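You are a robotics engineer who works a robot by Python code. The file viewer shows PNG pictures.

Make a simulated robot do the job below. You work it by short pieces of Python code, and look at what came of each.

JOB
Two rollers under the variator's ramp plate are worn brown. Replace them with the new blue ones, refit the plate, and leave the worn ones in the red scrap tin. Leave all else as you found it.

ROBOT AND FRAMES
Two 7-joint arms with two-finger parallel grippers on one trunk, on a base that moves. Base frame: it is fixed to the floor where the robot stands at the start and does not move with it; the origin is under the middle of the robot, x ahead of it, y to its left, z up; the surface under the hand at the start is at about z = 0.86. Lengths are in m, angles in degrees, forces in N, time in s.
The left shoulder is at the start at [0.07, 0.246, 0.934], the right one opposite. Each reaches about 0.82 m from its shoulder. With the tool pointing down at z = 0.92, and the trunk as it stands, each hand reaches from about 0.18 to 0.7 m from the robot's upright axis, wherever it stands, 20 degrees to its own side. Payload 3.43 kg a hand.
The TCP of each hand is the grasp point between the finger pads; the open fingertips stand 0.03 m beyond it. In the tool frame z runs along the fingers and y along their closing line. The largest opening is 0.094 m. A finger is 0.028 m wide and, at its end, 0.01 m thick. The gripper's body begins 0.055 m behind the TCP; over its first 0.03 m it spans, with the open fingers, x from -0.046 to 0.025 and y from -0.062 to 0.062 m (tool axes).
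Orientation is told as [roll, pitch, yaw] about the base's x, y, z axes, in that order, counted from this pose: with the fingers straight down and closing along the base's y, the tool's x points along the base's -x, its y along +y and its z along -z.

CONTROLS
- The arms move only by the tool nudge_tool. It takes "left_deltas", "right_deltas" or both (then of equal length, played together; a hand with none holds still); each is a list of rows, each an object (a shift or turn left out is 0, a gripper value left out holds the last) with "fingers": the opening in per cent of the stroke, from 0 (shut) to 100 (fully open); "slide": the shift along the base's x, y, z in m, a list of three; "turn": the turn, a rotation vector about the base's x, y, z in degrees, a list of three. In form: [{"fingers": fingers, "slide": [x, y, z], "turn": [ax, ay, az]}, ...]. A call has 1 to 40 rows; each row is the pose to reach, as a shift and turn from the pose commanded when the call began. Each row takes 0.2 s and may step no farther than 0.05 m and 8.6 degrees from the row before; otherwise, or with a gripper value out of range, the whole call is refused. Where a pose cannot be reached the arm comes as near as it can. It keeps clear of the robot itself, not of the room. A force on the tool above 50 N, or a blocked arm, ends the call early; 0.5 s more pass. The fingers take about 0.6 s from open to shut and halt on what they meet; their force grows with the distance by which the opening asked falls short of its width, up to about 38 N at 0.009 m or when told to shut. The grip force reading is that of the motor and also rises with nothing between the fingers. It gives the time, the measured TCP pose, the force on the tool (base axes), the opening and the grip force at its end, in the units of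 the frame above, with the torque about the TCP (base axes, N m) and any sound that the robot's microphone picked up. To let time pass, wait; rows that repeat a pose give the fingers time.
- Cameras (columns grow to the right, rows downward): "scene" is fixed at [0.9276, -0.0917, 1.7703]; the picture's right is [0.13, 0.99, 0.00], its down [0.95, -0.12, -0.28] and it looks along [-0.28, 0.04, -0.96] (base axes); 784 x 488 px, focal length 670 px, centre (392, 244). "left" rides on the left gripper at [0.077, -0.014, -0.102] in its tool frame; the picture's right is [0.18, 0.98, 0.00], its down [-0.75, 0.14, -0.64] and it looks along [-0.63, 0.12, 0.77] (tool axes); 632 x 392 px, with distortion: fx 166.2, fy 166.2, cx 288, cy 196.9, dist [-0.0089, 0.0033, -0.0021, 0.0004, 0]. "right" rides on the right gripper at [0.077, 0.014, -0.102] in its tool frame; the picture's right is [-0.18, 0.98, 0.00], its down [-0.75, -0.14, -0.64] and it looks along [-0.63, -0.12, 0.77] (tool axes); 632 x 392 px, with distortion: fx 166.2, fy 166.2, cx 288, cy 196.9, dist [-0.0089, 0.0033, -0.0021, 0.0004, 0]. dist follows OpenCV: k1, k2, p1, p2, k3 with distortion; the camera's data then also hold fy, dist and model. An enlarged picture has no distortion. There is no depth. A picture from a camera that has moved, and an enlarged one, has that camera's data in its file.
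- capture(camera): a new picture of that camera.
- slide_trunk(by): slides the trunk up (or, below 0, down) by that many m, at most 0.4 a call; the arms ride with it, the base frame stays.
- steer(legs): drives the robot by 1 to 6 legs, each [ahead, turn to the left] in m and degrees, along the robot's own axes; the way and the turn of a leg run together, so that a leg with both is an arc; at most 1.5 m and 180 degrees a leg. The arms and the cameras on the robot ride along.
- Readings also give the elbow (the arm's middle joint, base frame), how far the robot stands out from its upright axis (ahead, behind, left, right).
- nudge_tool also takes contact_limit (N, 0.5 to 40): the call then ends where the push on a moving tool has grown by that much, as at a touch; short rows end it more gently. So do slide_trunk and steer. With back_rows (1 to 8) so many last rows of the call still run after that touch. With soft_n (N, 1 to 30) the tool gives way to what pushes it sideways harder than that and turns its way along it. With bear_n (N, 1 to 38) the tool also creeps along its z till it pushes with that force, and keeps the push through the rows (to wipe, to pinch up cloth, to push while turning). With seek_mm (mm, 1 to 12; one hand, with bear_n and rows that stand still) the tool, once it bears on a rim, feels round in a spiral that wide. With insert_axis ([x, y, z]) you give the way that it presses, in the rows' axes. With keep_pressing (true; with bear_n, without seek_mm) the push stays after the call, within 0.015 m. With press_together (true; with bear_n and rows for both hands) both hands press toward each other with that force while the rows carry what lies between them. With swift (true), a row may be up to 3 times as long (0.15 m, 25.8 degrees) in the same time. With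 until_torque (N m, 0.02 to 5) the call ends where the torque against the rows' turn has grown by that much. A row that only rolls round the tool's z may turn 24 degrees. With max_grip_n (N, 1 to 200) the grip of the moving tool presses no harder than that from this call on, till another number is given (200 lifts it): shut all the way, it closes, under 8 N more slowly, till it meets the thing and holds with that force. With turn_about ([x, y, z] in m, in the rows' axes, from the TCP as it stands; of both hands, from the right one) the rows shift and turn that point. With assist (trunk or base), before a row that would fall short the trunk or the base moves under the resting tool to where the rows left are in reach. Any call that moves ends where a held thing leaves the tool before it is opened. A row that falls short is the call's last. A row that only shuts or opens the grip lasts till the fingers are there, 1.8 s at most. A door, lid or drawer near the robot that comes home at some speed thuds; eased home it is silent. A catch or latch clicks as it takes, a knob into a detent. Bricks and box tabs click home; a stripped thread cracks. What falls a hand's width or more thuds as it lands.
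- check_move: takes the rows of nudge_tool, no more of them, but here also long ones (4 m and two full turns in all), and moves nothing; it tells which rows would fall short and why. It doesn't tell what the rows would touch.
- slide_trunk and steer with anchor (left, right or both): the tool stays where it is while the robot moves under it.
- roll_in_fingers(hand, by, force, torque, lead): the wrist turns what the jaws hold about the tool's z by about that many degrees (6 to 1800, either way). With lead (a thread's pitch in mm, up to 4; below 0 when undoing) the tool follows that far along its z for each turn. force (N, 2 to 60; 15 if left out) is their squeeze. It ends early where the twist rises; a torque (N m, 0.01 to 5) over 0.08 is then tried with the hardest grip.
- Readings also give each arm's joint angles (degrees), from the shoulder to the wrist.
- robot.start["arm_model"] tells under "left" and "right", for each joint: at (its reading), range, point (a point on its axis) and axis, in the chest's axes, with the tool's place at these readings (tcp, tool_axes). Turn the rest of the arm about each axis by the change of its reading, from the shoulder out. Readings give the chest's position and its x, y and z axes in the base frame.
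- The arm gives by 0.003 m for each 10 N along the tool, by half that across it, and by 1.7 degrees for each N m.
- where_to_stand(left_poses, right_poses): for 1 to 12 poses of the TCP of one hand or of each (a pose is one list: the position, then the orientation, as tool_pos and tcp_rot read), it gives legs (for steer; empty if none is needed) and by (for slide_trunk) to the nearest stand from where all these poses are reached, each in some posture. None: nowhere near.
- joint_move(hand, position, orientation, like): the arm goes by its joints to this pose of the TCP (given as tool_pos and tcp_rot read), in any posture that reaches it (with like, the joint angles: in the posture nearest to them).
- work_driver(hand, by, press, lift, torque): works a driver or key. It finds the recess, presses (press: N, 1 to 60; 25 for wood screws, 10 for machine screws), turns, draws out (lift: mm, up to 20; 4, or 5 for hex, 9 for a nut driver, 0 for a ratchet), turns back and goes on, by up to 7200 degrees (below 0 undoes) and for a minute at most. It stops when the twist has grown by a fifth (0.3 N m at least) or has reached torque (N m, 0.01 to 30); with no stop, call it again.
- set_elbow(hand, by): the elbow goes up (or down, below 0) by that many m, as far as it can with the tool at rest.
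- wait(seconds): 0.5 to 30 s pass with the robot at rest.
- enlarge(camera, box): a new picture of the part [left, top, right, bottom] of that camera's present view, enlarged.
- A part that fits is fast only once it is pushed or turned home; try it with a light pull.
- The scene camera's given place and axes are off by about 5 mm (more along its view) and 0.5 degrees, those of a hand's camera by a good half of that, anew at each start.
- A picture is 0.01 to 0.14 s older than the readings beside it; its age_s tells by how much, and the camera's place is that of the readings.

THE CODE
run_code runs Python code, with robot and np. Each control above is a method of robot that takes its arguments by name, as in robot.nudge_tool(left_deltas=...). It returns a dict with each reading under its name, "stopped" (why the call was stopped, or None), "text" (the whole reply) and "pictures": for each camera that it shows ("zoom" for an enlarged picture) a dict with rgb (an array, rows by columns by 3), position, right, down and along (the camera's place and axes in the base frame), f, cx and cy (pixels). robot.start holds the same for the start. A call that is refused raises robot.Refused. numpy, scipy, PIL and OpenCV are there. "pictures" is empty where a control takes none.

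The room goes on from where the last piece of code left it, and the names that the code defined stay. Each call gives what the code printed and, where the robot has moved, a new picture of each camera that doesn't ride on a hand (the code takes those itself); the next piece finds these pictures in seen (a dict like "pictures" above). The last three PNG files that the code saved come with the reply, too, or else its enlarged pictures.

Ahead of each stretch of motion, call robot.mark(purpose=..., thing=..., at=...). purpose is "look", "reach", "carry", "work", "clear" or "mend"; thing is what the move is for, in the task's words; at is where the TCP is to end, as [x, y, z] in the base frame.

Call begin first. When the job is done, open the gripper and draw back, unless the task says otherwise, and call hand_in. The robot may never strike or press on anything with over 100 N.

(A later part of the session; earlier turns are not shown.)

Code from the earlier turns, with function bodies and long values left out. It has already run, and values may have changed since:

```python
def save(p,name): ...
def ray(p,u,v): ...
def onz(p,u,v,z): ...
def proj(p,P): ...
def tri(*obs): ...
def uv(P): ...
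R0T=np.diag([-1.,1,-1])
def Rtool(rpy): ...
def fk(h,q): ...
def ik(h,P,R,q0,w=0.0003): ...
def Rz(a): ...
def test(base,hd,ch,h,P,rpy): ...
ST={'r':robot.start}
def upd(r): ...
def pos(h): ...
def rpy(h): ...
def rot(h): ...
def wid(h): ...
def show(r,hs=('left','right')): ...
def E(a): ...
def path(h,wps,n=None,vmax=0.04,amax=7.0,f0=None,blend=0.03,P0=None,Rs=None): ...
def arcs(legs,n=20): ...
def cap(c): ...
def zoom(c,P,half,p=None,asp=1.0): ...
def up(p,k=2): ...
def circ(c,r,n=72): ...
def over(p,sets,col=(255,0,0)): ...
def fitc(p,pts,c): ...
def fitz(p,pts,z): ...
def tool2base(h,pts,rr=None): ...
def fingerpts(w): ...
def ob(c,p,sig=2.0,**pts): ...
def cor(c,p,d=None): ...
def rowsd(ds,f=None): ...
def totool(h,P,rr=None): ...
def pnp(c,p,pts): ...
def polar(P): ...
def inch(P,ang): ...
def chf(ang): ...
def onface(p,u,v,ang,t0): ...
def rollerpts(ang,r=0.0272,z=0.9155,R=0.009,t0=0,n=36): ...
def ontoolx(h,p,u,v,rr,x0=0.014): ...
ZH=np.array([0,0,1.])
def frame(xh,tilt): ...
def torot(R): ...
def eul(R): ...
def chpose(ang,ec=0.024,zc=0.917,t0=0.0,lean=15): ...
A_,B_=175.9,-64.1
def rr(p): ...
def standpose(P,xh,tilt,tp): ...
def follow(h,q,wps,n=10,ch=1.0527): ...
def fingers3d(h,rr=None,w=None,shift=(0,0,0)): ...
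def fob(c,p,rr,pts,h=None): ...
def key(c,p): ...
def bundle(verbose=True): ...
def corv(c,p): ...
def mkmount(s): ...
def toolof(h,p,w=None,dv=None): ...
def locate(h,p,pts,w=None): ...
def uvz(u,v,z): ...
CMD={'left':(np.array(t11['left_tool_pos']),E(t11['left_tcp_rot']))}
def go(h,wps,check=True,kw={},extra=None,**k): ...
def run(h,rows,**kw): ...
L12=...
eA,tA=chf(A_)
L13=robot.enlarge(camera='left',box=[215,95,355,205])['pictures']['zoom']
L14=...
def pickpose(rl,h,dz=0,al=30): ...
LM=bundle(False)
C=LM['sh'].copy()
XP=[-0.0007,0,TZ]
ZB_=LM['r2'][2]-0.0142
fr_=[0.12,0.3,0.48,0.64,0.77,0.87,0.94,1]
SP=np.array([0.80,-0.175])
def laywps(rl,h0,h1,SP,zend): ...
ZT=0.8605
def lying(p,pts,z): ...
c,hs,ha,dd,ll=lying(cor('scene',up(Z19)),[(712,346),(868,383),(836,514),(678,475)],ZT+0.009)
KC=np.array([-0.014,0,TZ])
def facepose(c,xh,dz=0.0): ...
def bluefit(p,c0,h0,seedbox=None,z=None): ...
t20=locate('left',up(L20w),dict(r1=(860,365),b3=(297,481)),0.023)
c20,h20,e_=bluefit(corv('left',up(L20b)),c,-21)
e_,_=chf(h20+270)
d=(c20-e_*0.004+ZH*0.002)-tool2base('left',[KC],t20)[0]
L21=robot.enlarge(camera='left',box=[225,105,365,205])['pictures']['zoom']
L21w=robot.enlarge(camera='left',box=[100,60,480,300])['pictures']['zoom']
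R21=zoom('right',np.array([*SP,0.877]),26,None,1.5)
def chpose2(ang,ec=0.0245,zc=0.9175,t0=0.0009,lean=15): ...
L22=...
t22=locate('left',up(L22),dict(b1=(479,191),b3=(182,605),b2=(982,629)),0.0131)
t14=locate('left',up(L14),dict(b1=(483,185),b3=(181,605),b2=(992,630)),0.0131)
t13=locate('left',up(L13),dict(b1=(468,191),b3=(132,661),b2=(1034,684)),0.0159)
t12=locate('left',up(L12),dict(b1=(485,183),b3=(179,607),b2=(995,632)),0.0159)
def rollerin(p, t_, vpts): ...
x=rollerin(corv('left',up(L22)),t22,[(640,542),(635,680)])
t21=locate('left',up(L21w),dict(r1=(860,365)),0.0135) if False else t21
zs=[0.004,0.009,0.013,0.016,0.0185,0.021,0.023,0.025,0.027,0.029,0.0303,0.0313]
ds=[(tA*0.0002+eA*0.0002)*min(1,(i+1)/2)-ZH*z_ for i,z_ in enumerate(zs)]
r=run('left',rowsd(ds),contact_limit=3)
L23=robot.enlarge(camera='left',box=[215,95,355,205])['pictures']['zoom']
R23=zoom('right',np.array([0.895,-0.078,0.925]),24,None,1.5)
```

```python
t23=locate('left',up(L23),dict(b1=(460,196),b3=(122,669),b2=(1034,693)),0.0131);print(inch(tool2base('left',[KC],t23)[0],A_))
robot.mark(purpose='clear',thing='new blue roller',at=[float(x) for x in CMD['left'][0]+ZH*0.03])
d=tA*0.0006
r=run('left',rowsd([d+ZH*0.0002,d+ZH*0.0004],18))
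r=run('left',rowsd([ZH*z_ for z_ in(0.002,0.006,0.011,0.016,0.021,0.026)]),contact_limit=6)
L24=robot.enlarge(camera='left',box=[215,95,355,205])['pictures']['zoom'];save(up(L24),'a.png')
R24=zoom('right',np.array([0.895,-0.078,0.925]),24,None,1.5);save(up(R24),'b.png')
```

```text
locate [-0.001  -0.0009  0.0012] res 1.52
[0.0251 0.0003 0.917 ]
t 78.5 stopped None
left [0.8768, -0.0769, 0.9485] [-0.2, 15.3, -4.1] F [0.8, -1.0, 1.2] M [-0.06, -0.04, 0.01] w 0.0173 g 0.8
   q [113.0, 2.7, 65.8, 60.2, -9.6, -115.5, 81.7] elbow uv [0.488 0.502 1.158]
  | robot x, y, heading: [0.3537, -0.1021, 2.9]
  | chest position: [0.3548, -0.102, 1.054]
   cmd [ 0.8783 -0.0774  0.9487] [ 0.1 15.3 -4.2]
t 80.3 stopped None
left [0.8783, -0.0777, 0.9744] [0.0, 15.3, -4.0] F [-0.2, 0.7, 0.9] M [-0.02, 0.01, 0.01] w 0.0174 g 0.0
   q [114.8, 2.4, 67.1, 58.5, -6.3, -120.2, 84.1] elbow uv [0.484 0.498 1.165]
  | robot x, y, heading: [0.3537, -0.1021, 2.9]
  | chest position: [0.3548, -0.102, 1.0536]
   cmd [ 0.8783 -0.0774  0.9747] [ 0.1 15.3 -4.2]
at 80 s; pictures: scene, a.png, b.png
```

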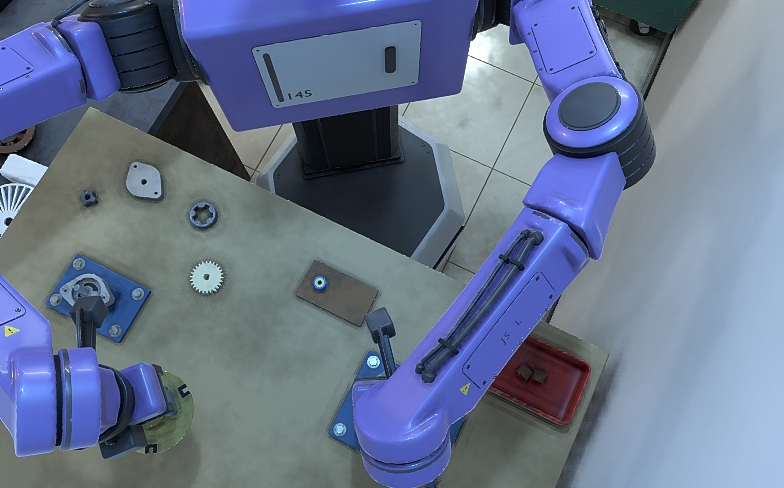

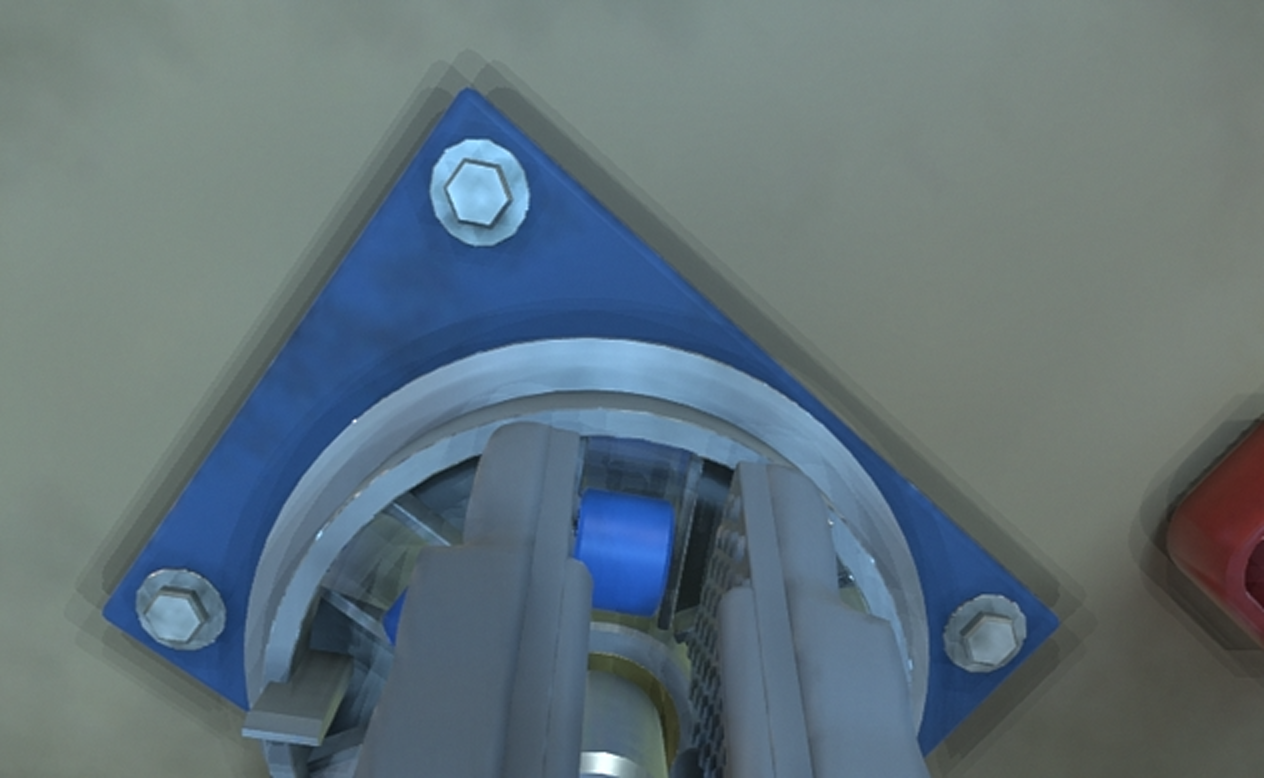

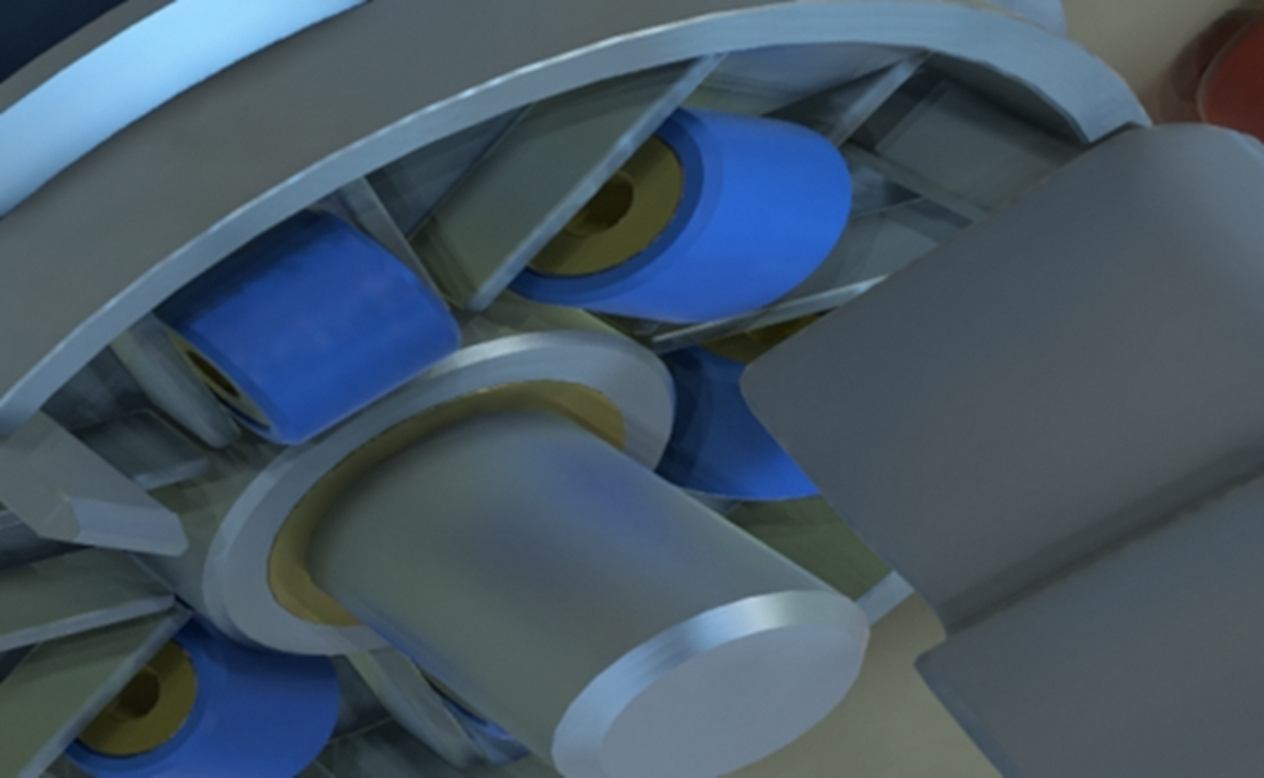

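```python
t24=locate('left',up(L24),dict(b1=(478,193),b3=(173,616),b2=(992,640)),0.0174)
CMD['left']=(np.array(t24['left_tool_pos']),E(t24['left_tcp_rot']))
Pg,ag=pickpose(LM['r1'],-20);Ph,ah=pickpose(LM['r1'],-20,0.028)
robot.mark(purpose='reach',thing='new blue roller',at=[float(x) for x in Pg])
P0=CMD['left'][0]
wps=[(P0+[-0.008,0,0.022],(0,16,-5),18),(P0+[-0.07,-0.04,0.02],(0,23,-12),31),(Ph+[0.006,0.004,0.03],(0,29,-19),31),(Ph,ah,31)]
follow('left',ST['r']['left_joint angles'],[w[:2] for w in wps])
r=go('left',wps,blend=0.02,f0=18,vmax=0.035)
if r:
    L25=robot.enlarge(camera='left',box=[225,105,365,205])['pictures']['zoom'];save(up(L25),'a.png')
    L25w=robot.enlarge(camera='left',box=[100,60,480,300])['pictures']['zoom'];save(up(L25w),'b.png')
```

```text
locate [-0.0002  0.0007  0.0008] res 0.97
[ 0.87  -0.077  0.996] [ 0 16 -5] q [ 117.    3.   67.   58.   -2. -124.   86.] 0.0 0.0 el [0.48 0.49 1.17] maxv 0.497
[ 0.808 -0.117  0.994] [  0  23 -12] q [ 119.   -1.   69.   65.    6. -127.   90.] 0.0 0.0 el [0.49 0.48 1.18] maxv 0.494
[ 0.739 -0.163  0.956] [  0  29 -19] q [ 116.   -6.   71.   72.    6. -123.   90.] 0.0 0.0 el [0.51 0.46 1.17] maxv 0.478
[ 0.733 -0.167  0.926] [  0.  30. -20.] q [ 113.   -7.   70.   72.    2. -120.   88.] 0.0 0.0 el [0.51 0.46 1.15] maxv 0.457
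t 82.8 stopped None
left [0.7323, -0.1702, 0.9273] [-0.4, 30.0, -20.3] F [0.9, 0.3, 0.6] M [0.01, -0.01, 0.0] w 0.0288 g 0.1
   q [113.7, -7.5, 69.1, 72.5, 3.1, -118.9, 87.4] elbow uv [0.514 0.456 1.157]
  | robot x, y, heading: [0.3537, -0.1021, 2.9]
  | chest position: [0.3543, -0.1023, 1.0528]
   cmd [ 0.7332 -0.1673  0.926 ] [  0.  30. -20.]
at 83 s; pictures: scene, a.png, b.png
```

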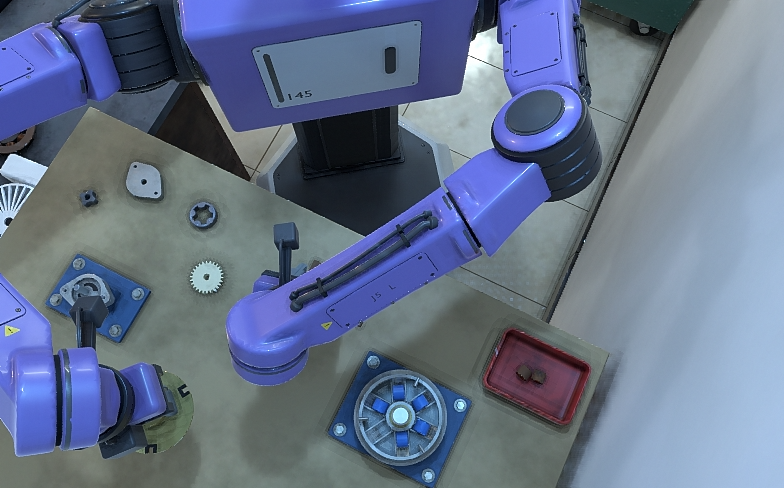

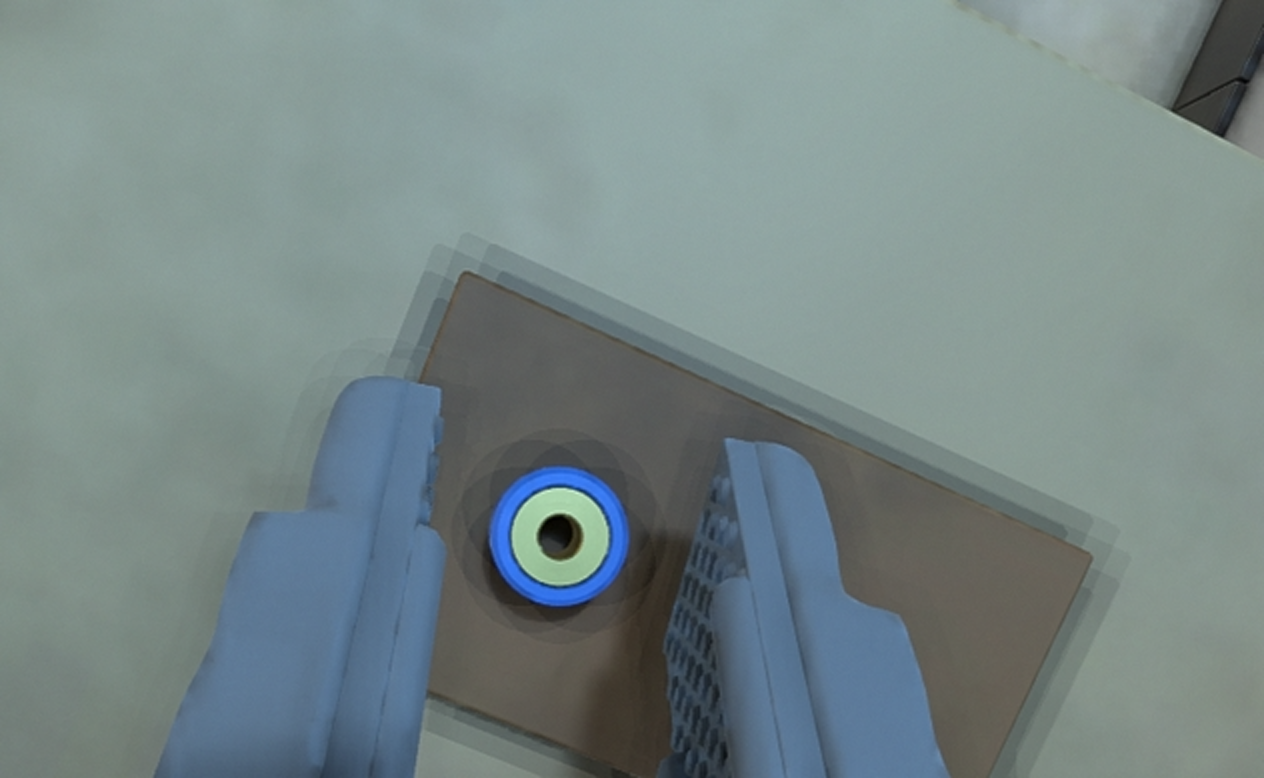

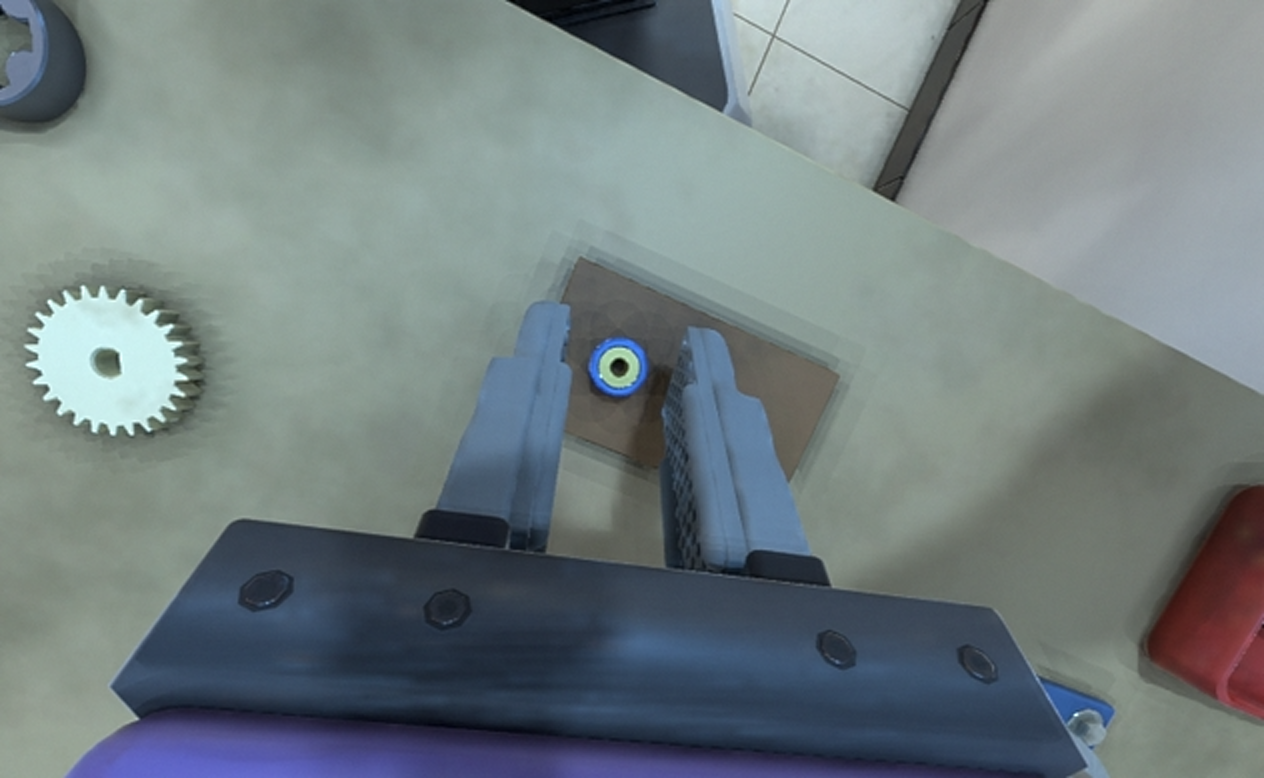

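```python
print(toolof('left',L25))
t25=locate('left',up(L25w),dict(r1=(619,367),gear=(105,362),b2=(1090,732)),0.0288);print(t25)
rp=onz(corv('left',up(L25)),560,536,LM['r1'][2]);print(rp,LM['r1'])
CMD['left']=(np.array(t25['left_tool_pos']),E(t25['left_tcp_rot']))
d=np.array([*rp[:2],ZB_+0.0082])-tool2base('left',[XP],t25)[0];print(d)
assert np.linalg.norm(d[:2])<0.004 and -0.031<d[2]<-0.025
r=run('left',rowsd([np.r_[d[:2]*min(1,2.5*t),d[2]*t] for t in fr_]),contact_limit=4)
if not r['stopped']:
    robot.mark(purpose='work',thing='new blue roller',at=[float(x) for x in CMD['left'][0]])
    r=run('left',rowsd([(0,0,0)]*2,0),max_grip_n=15)
L26=robot.enlarge(camera='left',box=[225,105,365,205])['pictures']['zoom'];save(up(L26),'a.png')
if 0.016<r['left_width']<0.0185:
    wps=laywps(LM['r1'],-20,-20,SP,ZT+0.0107+0.004)
    robot.mark(purpose='carry',thing='new blue roller',at=[float(x) for x in wps[-1][0]-ZH*0.004])
    r=go('left',wps,blend=0.02,amax=6.5)
    L27=robot.enlarge(camera='left',box=[225,125,365,225])['pictures']['zoom'];save(up(L27),'b.png')
    R27=zoom('right',np.array([*SP,0.877]),26,None,1.5);save(up(R27),'c.png')
```

```text
{'left_tool_pos': array([ 0.7306, -0.1678,  0.9273]), 'left_tcp_rot': array([ -0.2985,  29.9991, -20.2651]), 'left_width': None}
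locate [-0.0003  0.0006  0.0005] res 0.75
{'left_tool_pos': array([ 0.7312, -0.1682,  0.9269]), 'left_tcp_rot': array([ -0.2985,  29.9991, -20.2651]), 'left_width': 0.0288}
[ 0.7203 -0.1622  0.8793] [ 0.7204 -0.1627  0.8793]
[ 0.0019  0.0015 -0.0287]
t 84.9 stopped None
left [0.7342, -0.1652, 0.8991] [-0.4, 30.0, -20.3] F [0.4, -0.3, 0.9] M [0.0, 0.01, -0.04] w 0.0288 g 0.1
   q [109.8, -7.4, 68.4, 72.6, -2.0, -116.0, 85.6] elbow uv [0.513 0.462 1.14 ]
  | robot x, y, heading: [0.3537, -0.1021, 2.9]
  | chest position: [0.3549, -0.1018, 1.0545]
   cmd [ 0.7331 -0.1667  0.8982] [ -0.3  30.  -20.3]
t 86.0 stopped None
left [0.734, -0.1654, 0.8989] [-0.4, 30.0, -20.3] F [0.2, 0.1, 0.9] M [-0.03, 0.0, 0.0] w 0.0168 g 11.7
   q [109.8, -7.4, 68.4, 72.6, -1.9, -115.9, 85.6] elbow uv [0.518 0.46  1.141]
  | left_mean force: [0.03, 0.06, 0.57]
  | right_mean force: [-0.09, -0.27, -1.57]
  | robot x, y, heading: [0.3537, -0.1021, 2.9]
  | chest position: [0.3549, -0.1018, 1.0545]
   cmd [ 0.7331 -0.1667  0.8982] [ -0.3  30.  -20.3]
t 89.9 stopped None
left [0.7829, -0.1675, 0.8947] [0.1, -42.9, -20.2] F [-0.1, -0.2, 0.0] M [0.03, -0.01, -0.02] w 0.0164 g 15.6
   q [125.0, 5.8, 63.5, 119.1, -99.9, -65.7, 122.5] elbow uv [0.459 0.499 1.207]
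  | robot x, y, heading: [0.3537, -0.1021, 2.9]
  | chest position: [0.3536, -0.1013, 1.0534]
   cmd [ 0.7813 -0.1682  0.8955] [  0. -43. -20.]
at 90 s; pictures: scene, a.png, b.png, c.png
```

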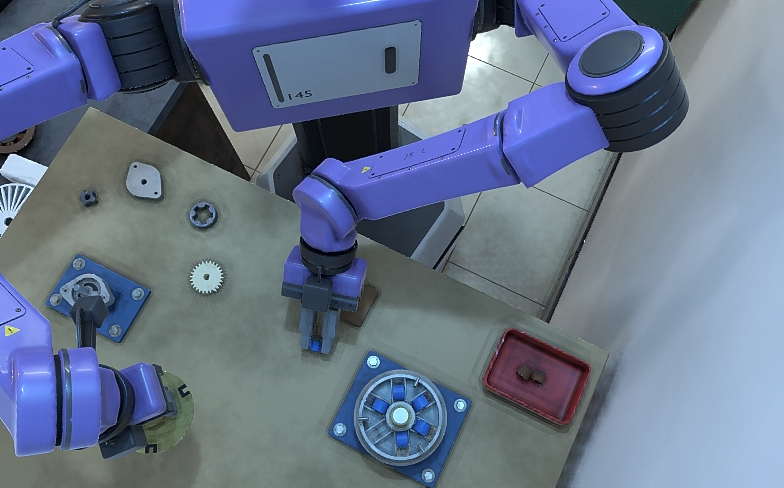

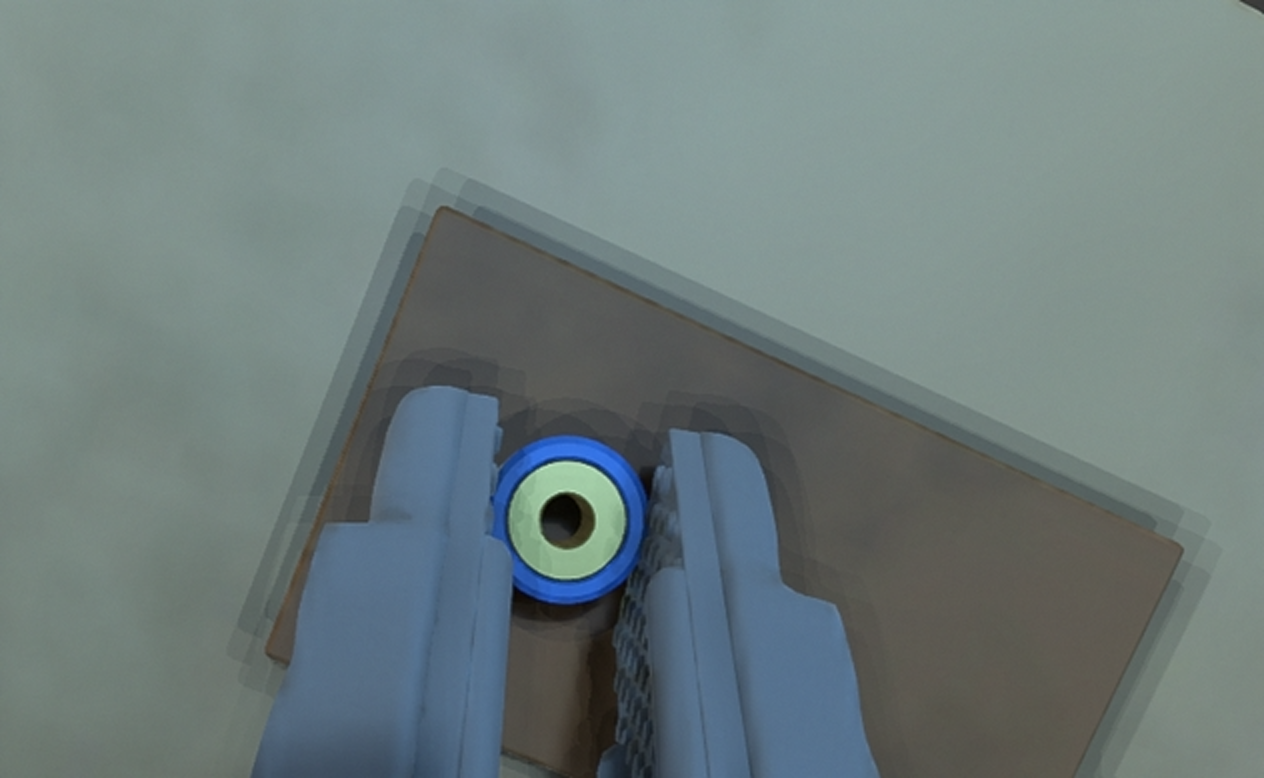

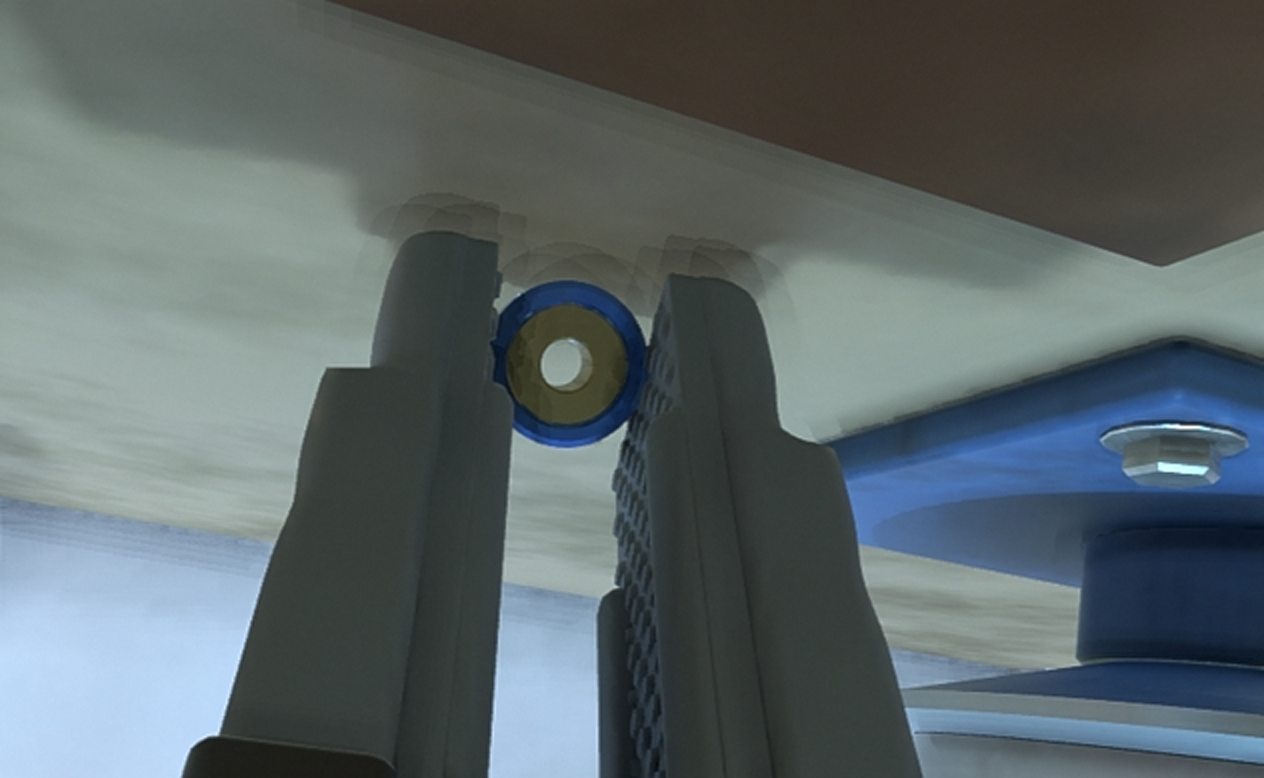

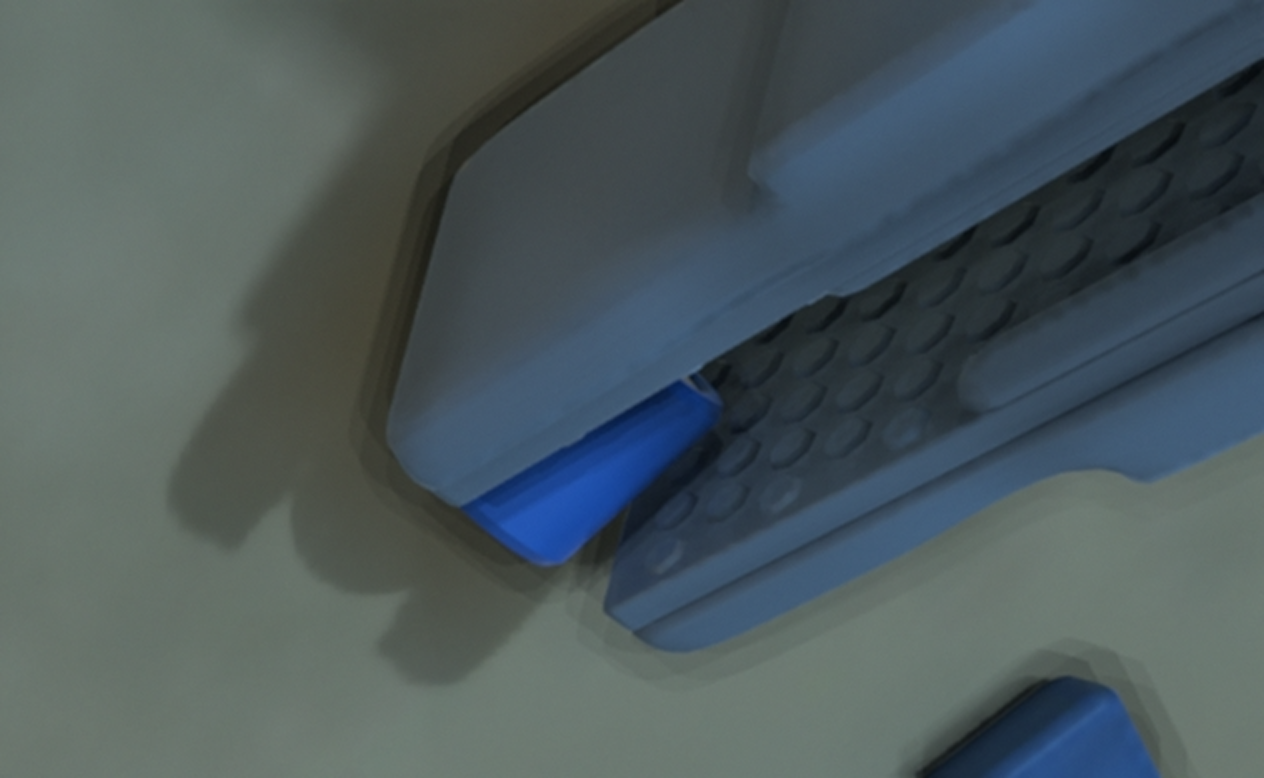

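```python
r=run('left',rowsd([-ZH*z_ for z_ in(0.0012,0.0022,0.003,0.0036,0.0042)]),contact_limit=2)
L28=robot.enlarge(camera='left',box=[225,125,365,225])['pictures']['zoom'];save(up(L28),'a.png')
robot.mark(purpose='clear',thing='new blue roller',at=[float(x) for x in CMD['left'][0]])
r=run('left',rowsd([(0,0,0.0002),(0,0,0.0005),(0,0,0.0005)],24))
L29=robot.enlarge(camera='left',box=[225,125,365,225])['pictures']['zoom'];save(up(L29),'b.png')
Z29=zoom('scene',np.array([*SP,0.877]),40,None,1.5);save(up(Z29),'c.png')
print(bluefit(cor('scene',up(Z29)),c,-21))
```

```text
t 91.7 stopped stopped in row 5 (left hand): the force on the tool changed by as much as was asked; the commanded pose now lies on the row's line, as far along as the tool got
left [0.783, -0.1689, 0.8915] [0.0, -42.8, -20.2] F [-0.1, 0.5, 0.6] M [0.04, -0.02, 0.02] w 0.0164 g 15.2
   q [124.8, 5.5, 63.2, 119.0, -100.2, -65.7, 122.9] elbow uv [0.458 0.498 1.208]
  | robot x, y, heading: [0.3537, -0.1021, 2.9]
  | chest position: [0.3535, -0.1013, 1.0534]
   cmd [ 0.783  -0.1689  0.8915] [  0.  -42.8 -20.2]
t 92.6 stopped None
left [0.7826, -0.1683, 0.892] [0.0, -42.9, -19.8] F [-0.2, -0.1, -0.1] M [-0.02, 0.01, 0.02] w 0.0226 g 0.1
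   q [124.9, 5.3, 63.2, 118.9, -99.9, -65.9, 123.4] elbow uv [0.457 0.499 1.208]
  | robot x, y, heading: [0.3537, -0.1021, 2.9]
  | chest position: [0.3536, -0.1013, 1.0534]
   cmd [ 0.783  -0.1689  0.892 ] [  0.  -42.8 -20.2]
(array([ 0.7989, -0.1731,  0.8695]), np.float64(-21.559977529485753), array([ 6.2, 24.4]))
at 93 s; pictures: scene, a.png, b.png, c.png
```

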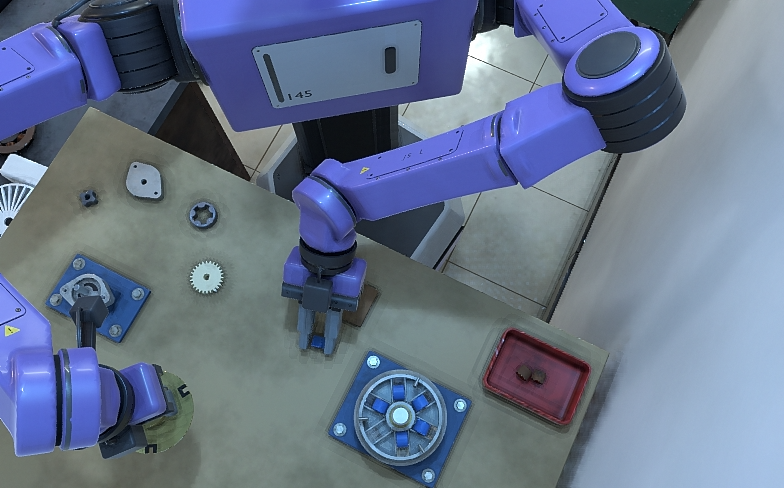

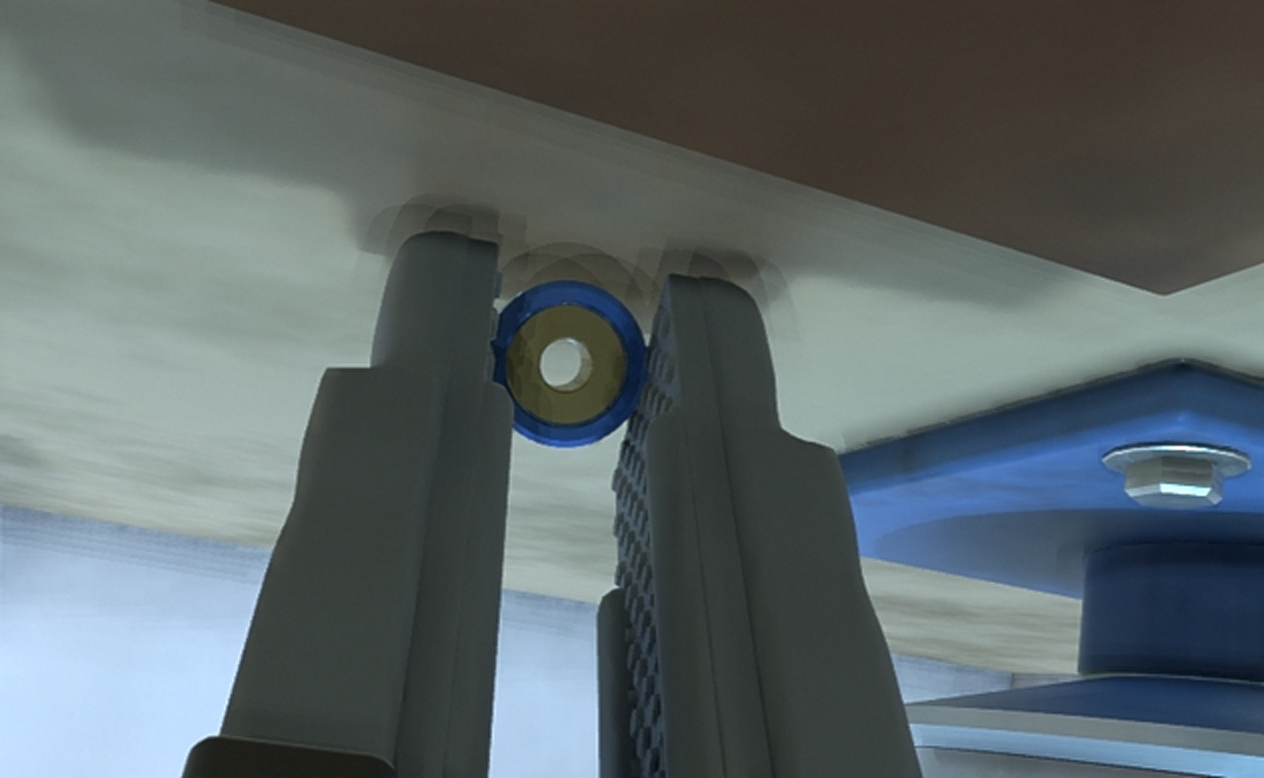

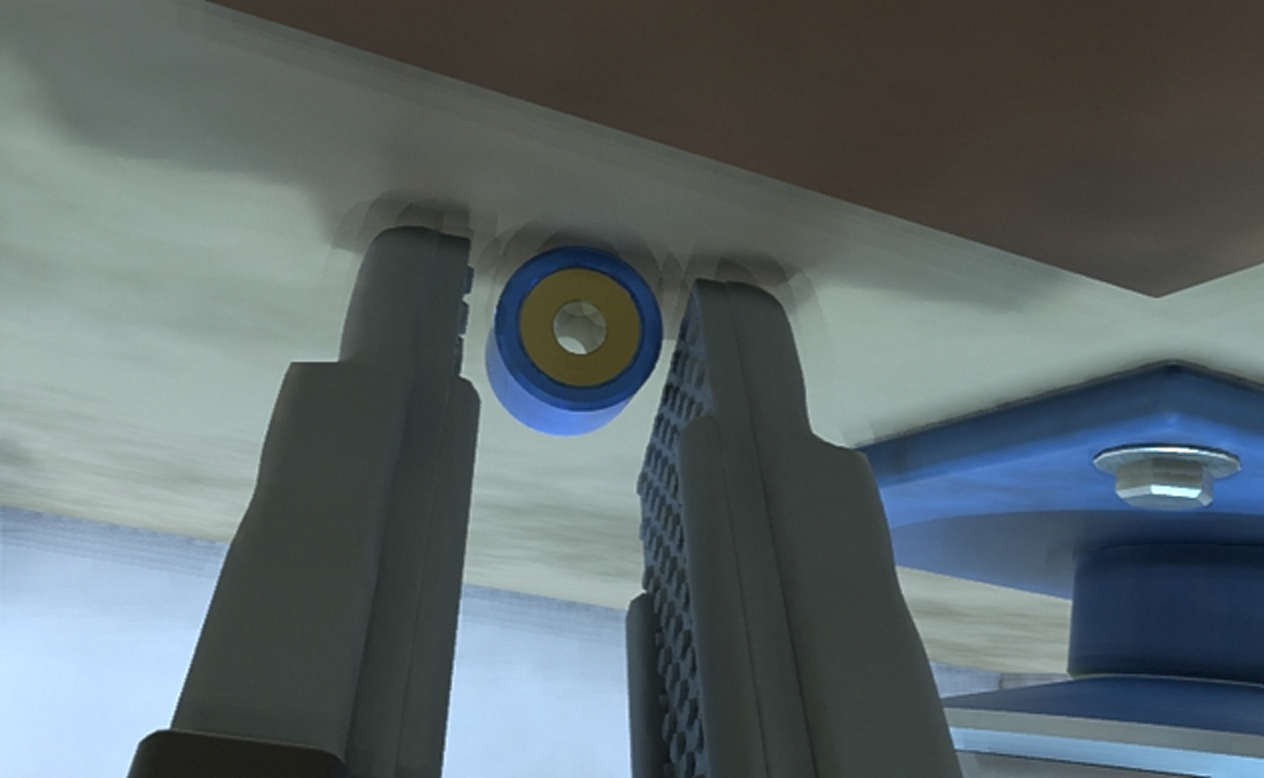

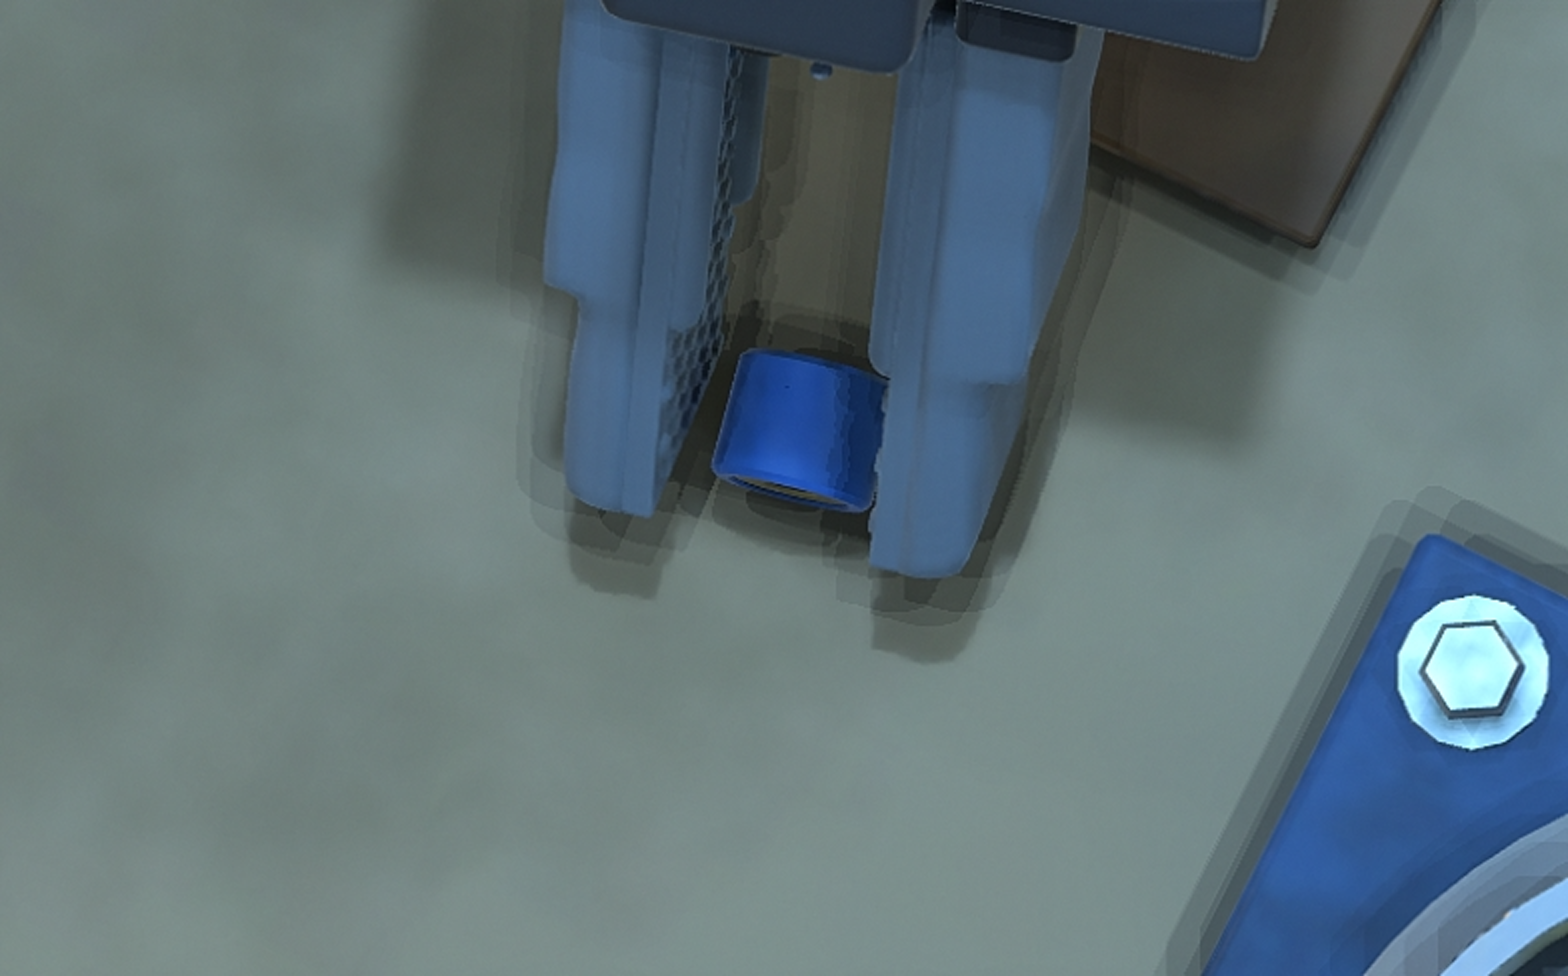

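```python
c=np.array([0.7990,-0.1727,0.8695]);xh=-20.8+270
Pg,ag=facepose(c,xh);Ph,ah=facepose(c,xh,0.026)
P0,Rs=CMD['left'];yv=(Rs.as_matrix()@R0T)[:,1]
wps=[(P0+yv*0.0006+ZH*0.006,Rs,None),(P0+yv*0.0006+ZH*0.028,Rs,None),(*standpose([*c[:2],0.912],185,-20,XP),None),(*standpose([*c[:2],0.912],220,3,XP),None),(Ph,ah,None)]
follow('left',ST['r']['left_joint angles'],[(w[0],E(w[1]).as_euler('xyz',degrees=True)) for w in wps]+[chpose2(B_,zc=0.97),chpose2(B_)])
robot.mark(purpose='reach',thing='new blue roller',at=[float(x) for x in Pg])
r=go('left',wps,blend=0.012,amax=7.5,vmax=0.02)
if r:
    L30=robot.enlarge(camera='left',box=[225,105,365,205])['pictures']['zoom'];save(up(L30),'a.png')
    L30w=robot.enlarge(camera='left',box=[100,60,480,300])['pictures']['zoom'];save(up(L30w),'c.png')
    print(bluefit(cor('left',up(L30)),c,-21),toolof('left',L30))
```

```text
[ 0.783 -0.168  0.898] [  0. -43. -20.] q [125.   6.  64. 119. -99. -66. 122.] 0.0 0.0 el [0.46 0.5  1.21] maxv 0.498
[ 0.783 -0.168  0.92 ] [  0. -43. -20.] q [128.   8.  66. 119. -95. -66. 119.] 0.0 0.0 el [0.45 0.5  1.22] maxv 0.5
[ 0.789 -0.174  0.938] [  0. -20.   5.] q [127.  -0.  69.  98. -51. -82. 117.] 0.0 0.0 el [0.47 0.47 1.22] maxv 0.496
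[ 0.8   -0.172  0.94 ] [ 0.  3. 40.] q [123.  -1.  67.  82. -24. -88. 133.] 0.0 0.0 el [0.48 0.47 1.2 ] maxv 0.473
[ 0.798 -0.175  0.929] [ 0. 15. 69.] q [123.   4.  63.  87. -22. -72. 150.] 0.0 0.0 el [0.47 0.5  1.2 ] maxv 0.495
[ 0.923 -0.105  1.001] [  0.  15. 116.] q [135.  -1.  43.  69.  -1. -74. 172.] 0.0 0.0 el [0.46 0.46 1.24] maxv 0.497
[ 0.923 -0.105  0.949] [  0.  15. 116.] q [132.  -2.  40.  72.  -4. -65. 169.] 0.0 0.0 el [0.46 0.46 1.23] maxv 0.463
t 97.5 stopped None
left [0.7985, -0.1733, 0.9288] [0.4, 14.5, 69.2] F [0.4, 0.4, -0.2] M [-0.03, 0.01, 0.03] w 0.0226 g 0.1
   q [124.0, 3.7, 62.3, 86.8, -20.3, -72.7, 149.7] elbow uv [0.467 0.495 1.204]
  | robot x, y, heading: [0.3537, -0.1021, 2.9]
  | chest position: [0.3536, -0.1014, 1.0535]
   cmd [ 0.7982 -0.1747  0.9286] [ 0.  15.  69.2]
(array([ 0.7977, -0.1729,  0.8695]), np.float64(-20.886118031625458), array([2.4, 4.5])) {'left_tool_pos': array([ 0.7984, -0.1735,  0.9277]), 'left_tcp_rot': array([ 0.3419, 14.4762, 69.2769]), 'left_width': None}
at 98 s; pictures: scene, a.png, c.png
```

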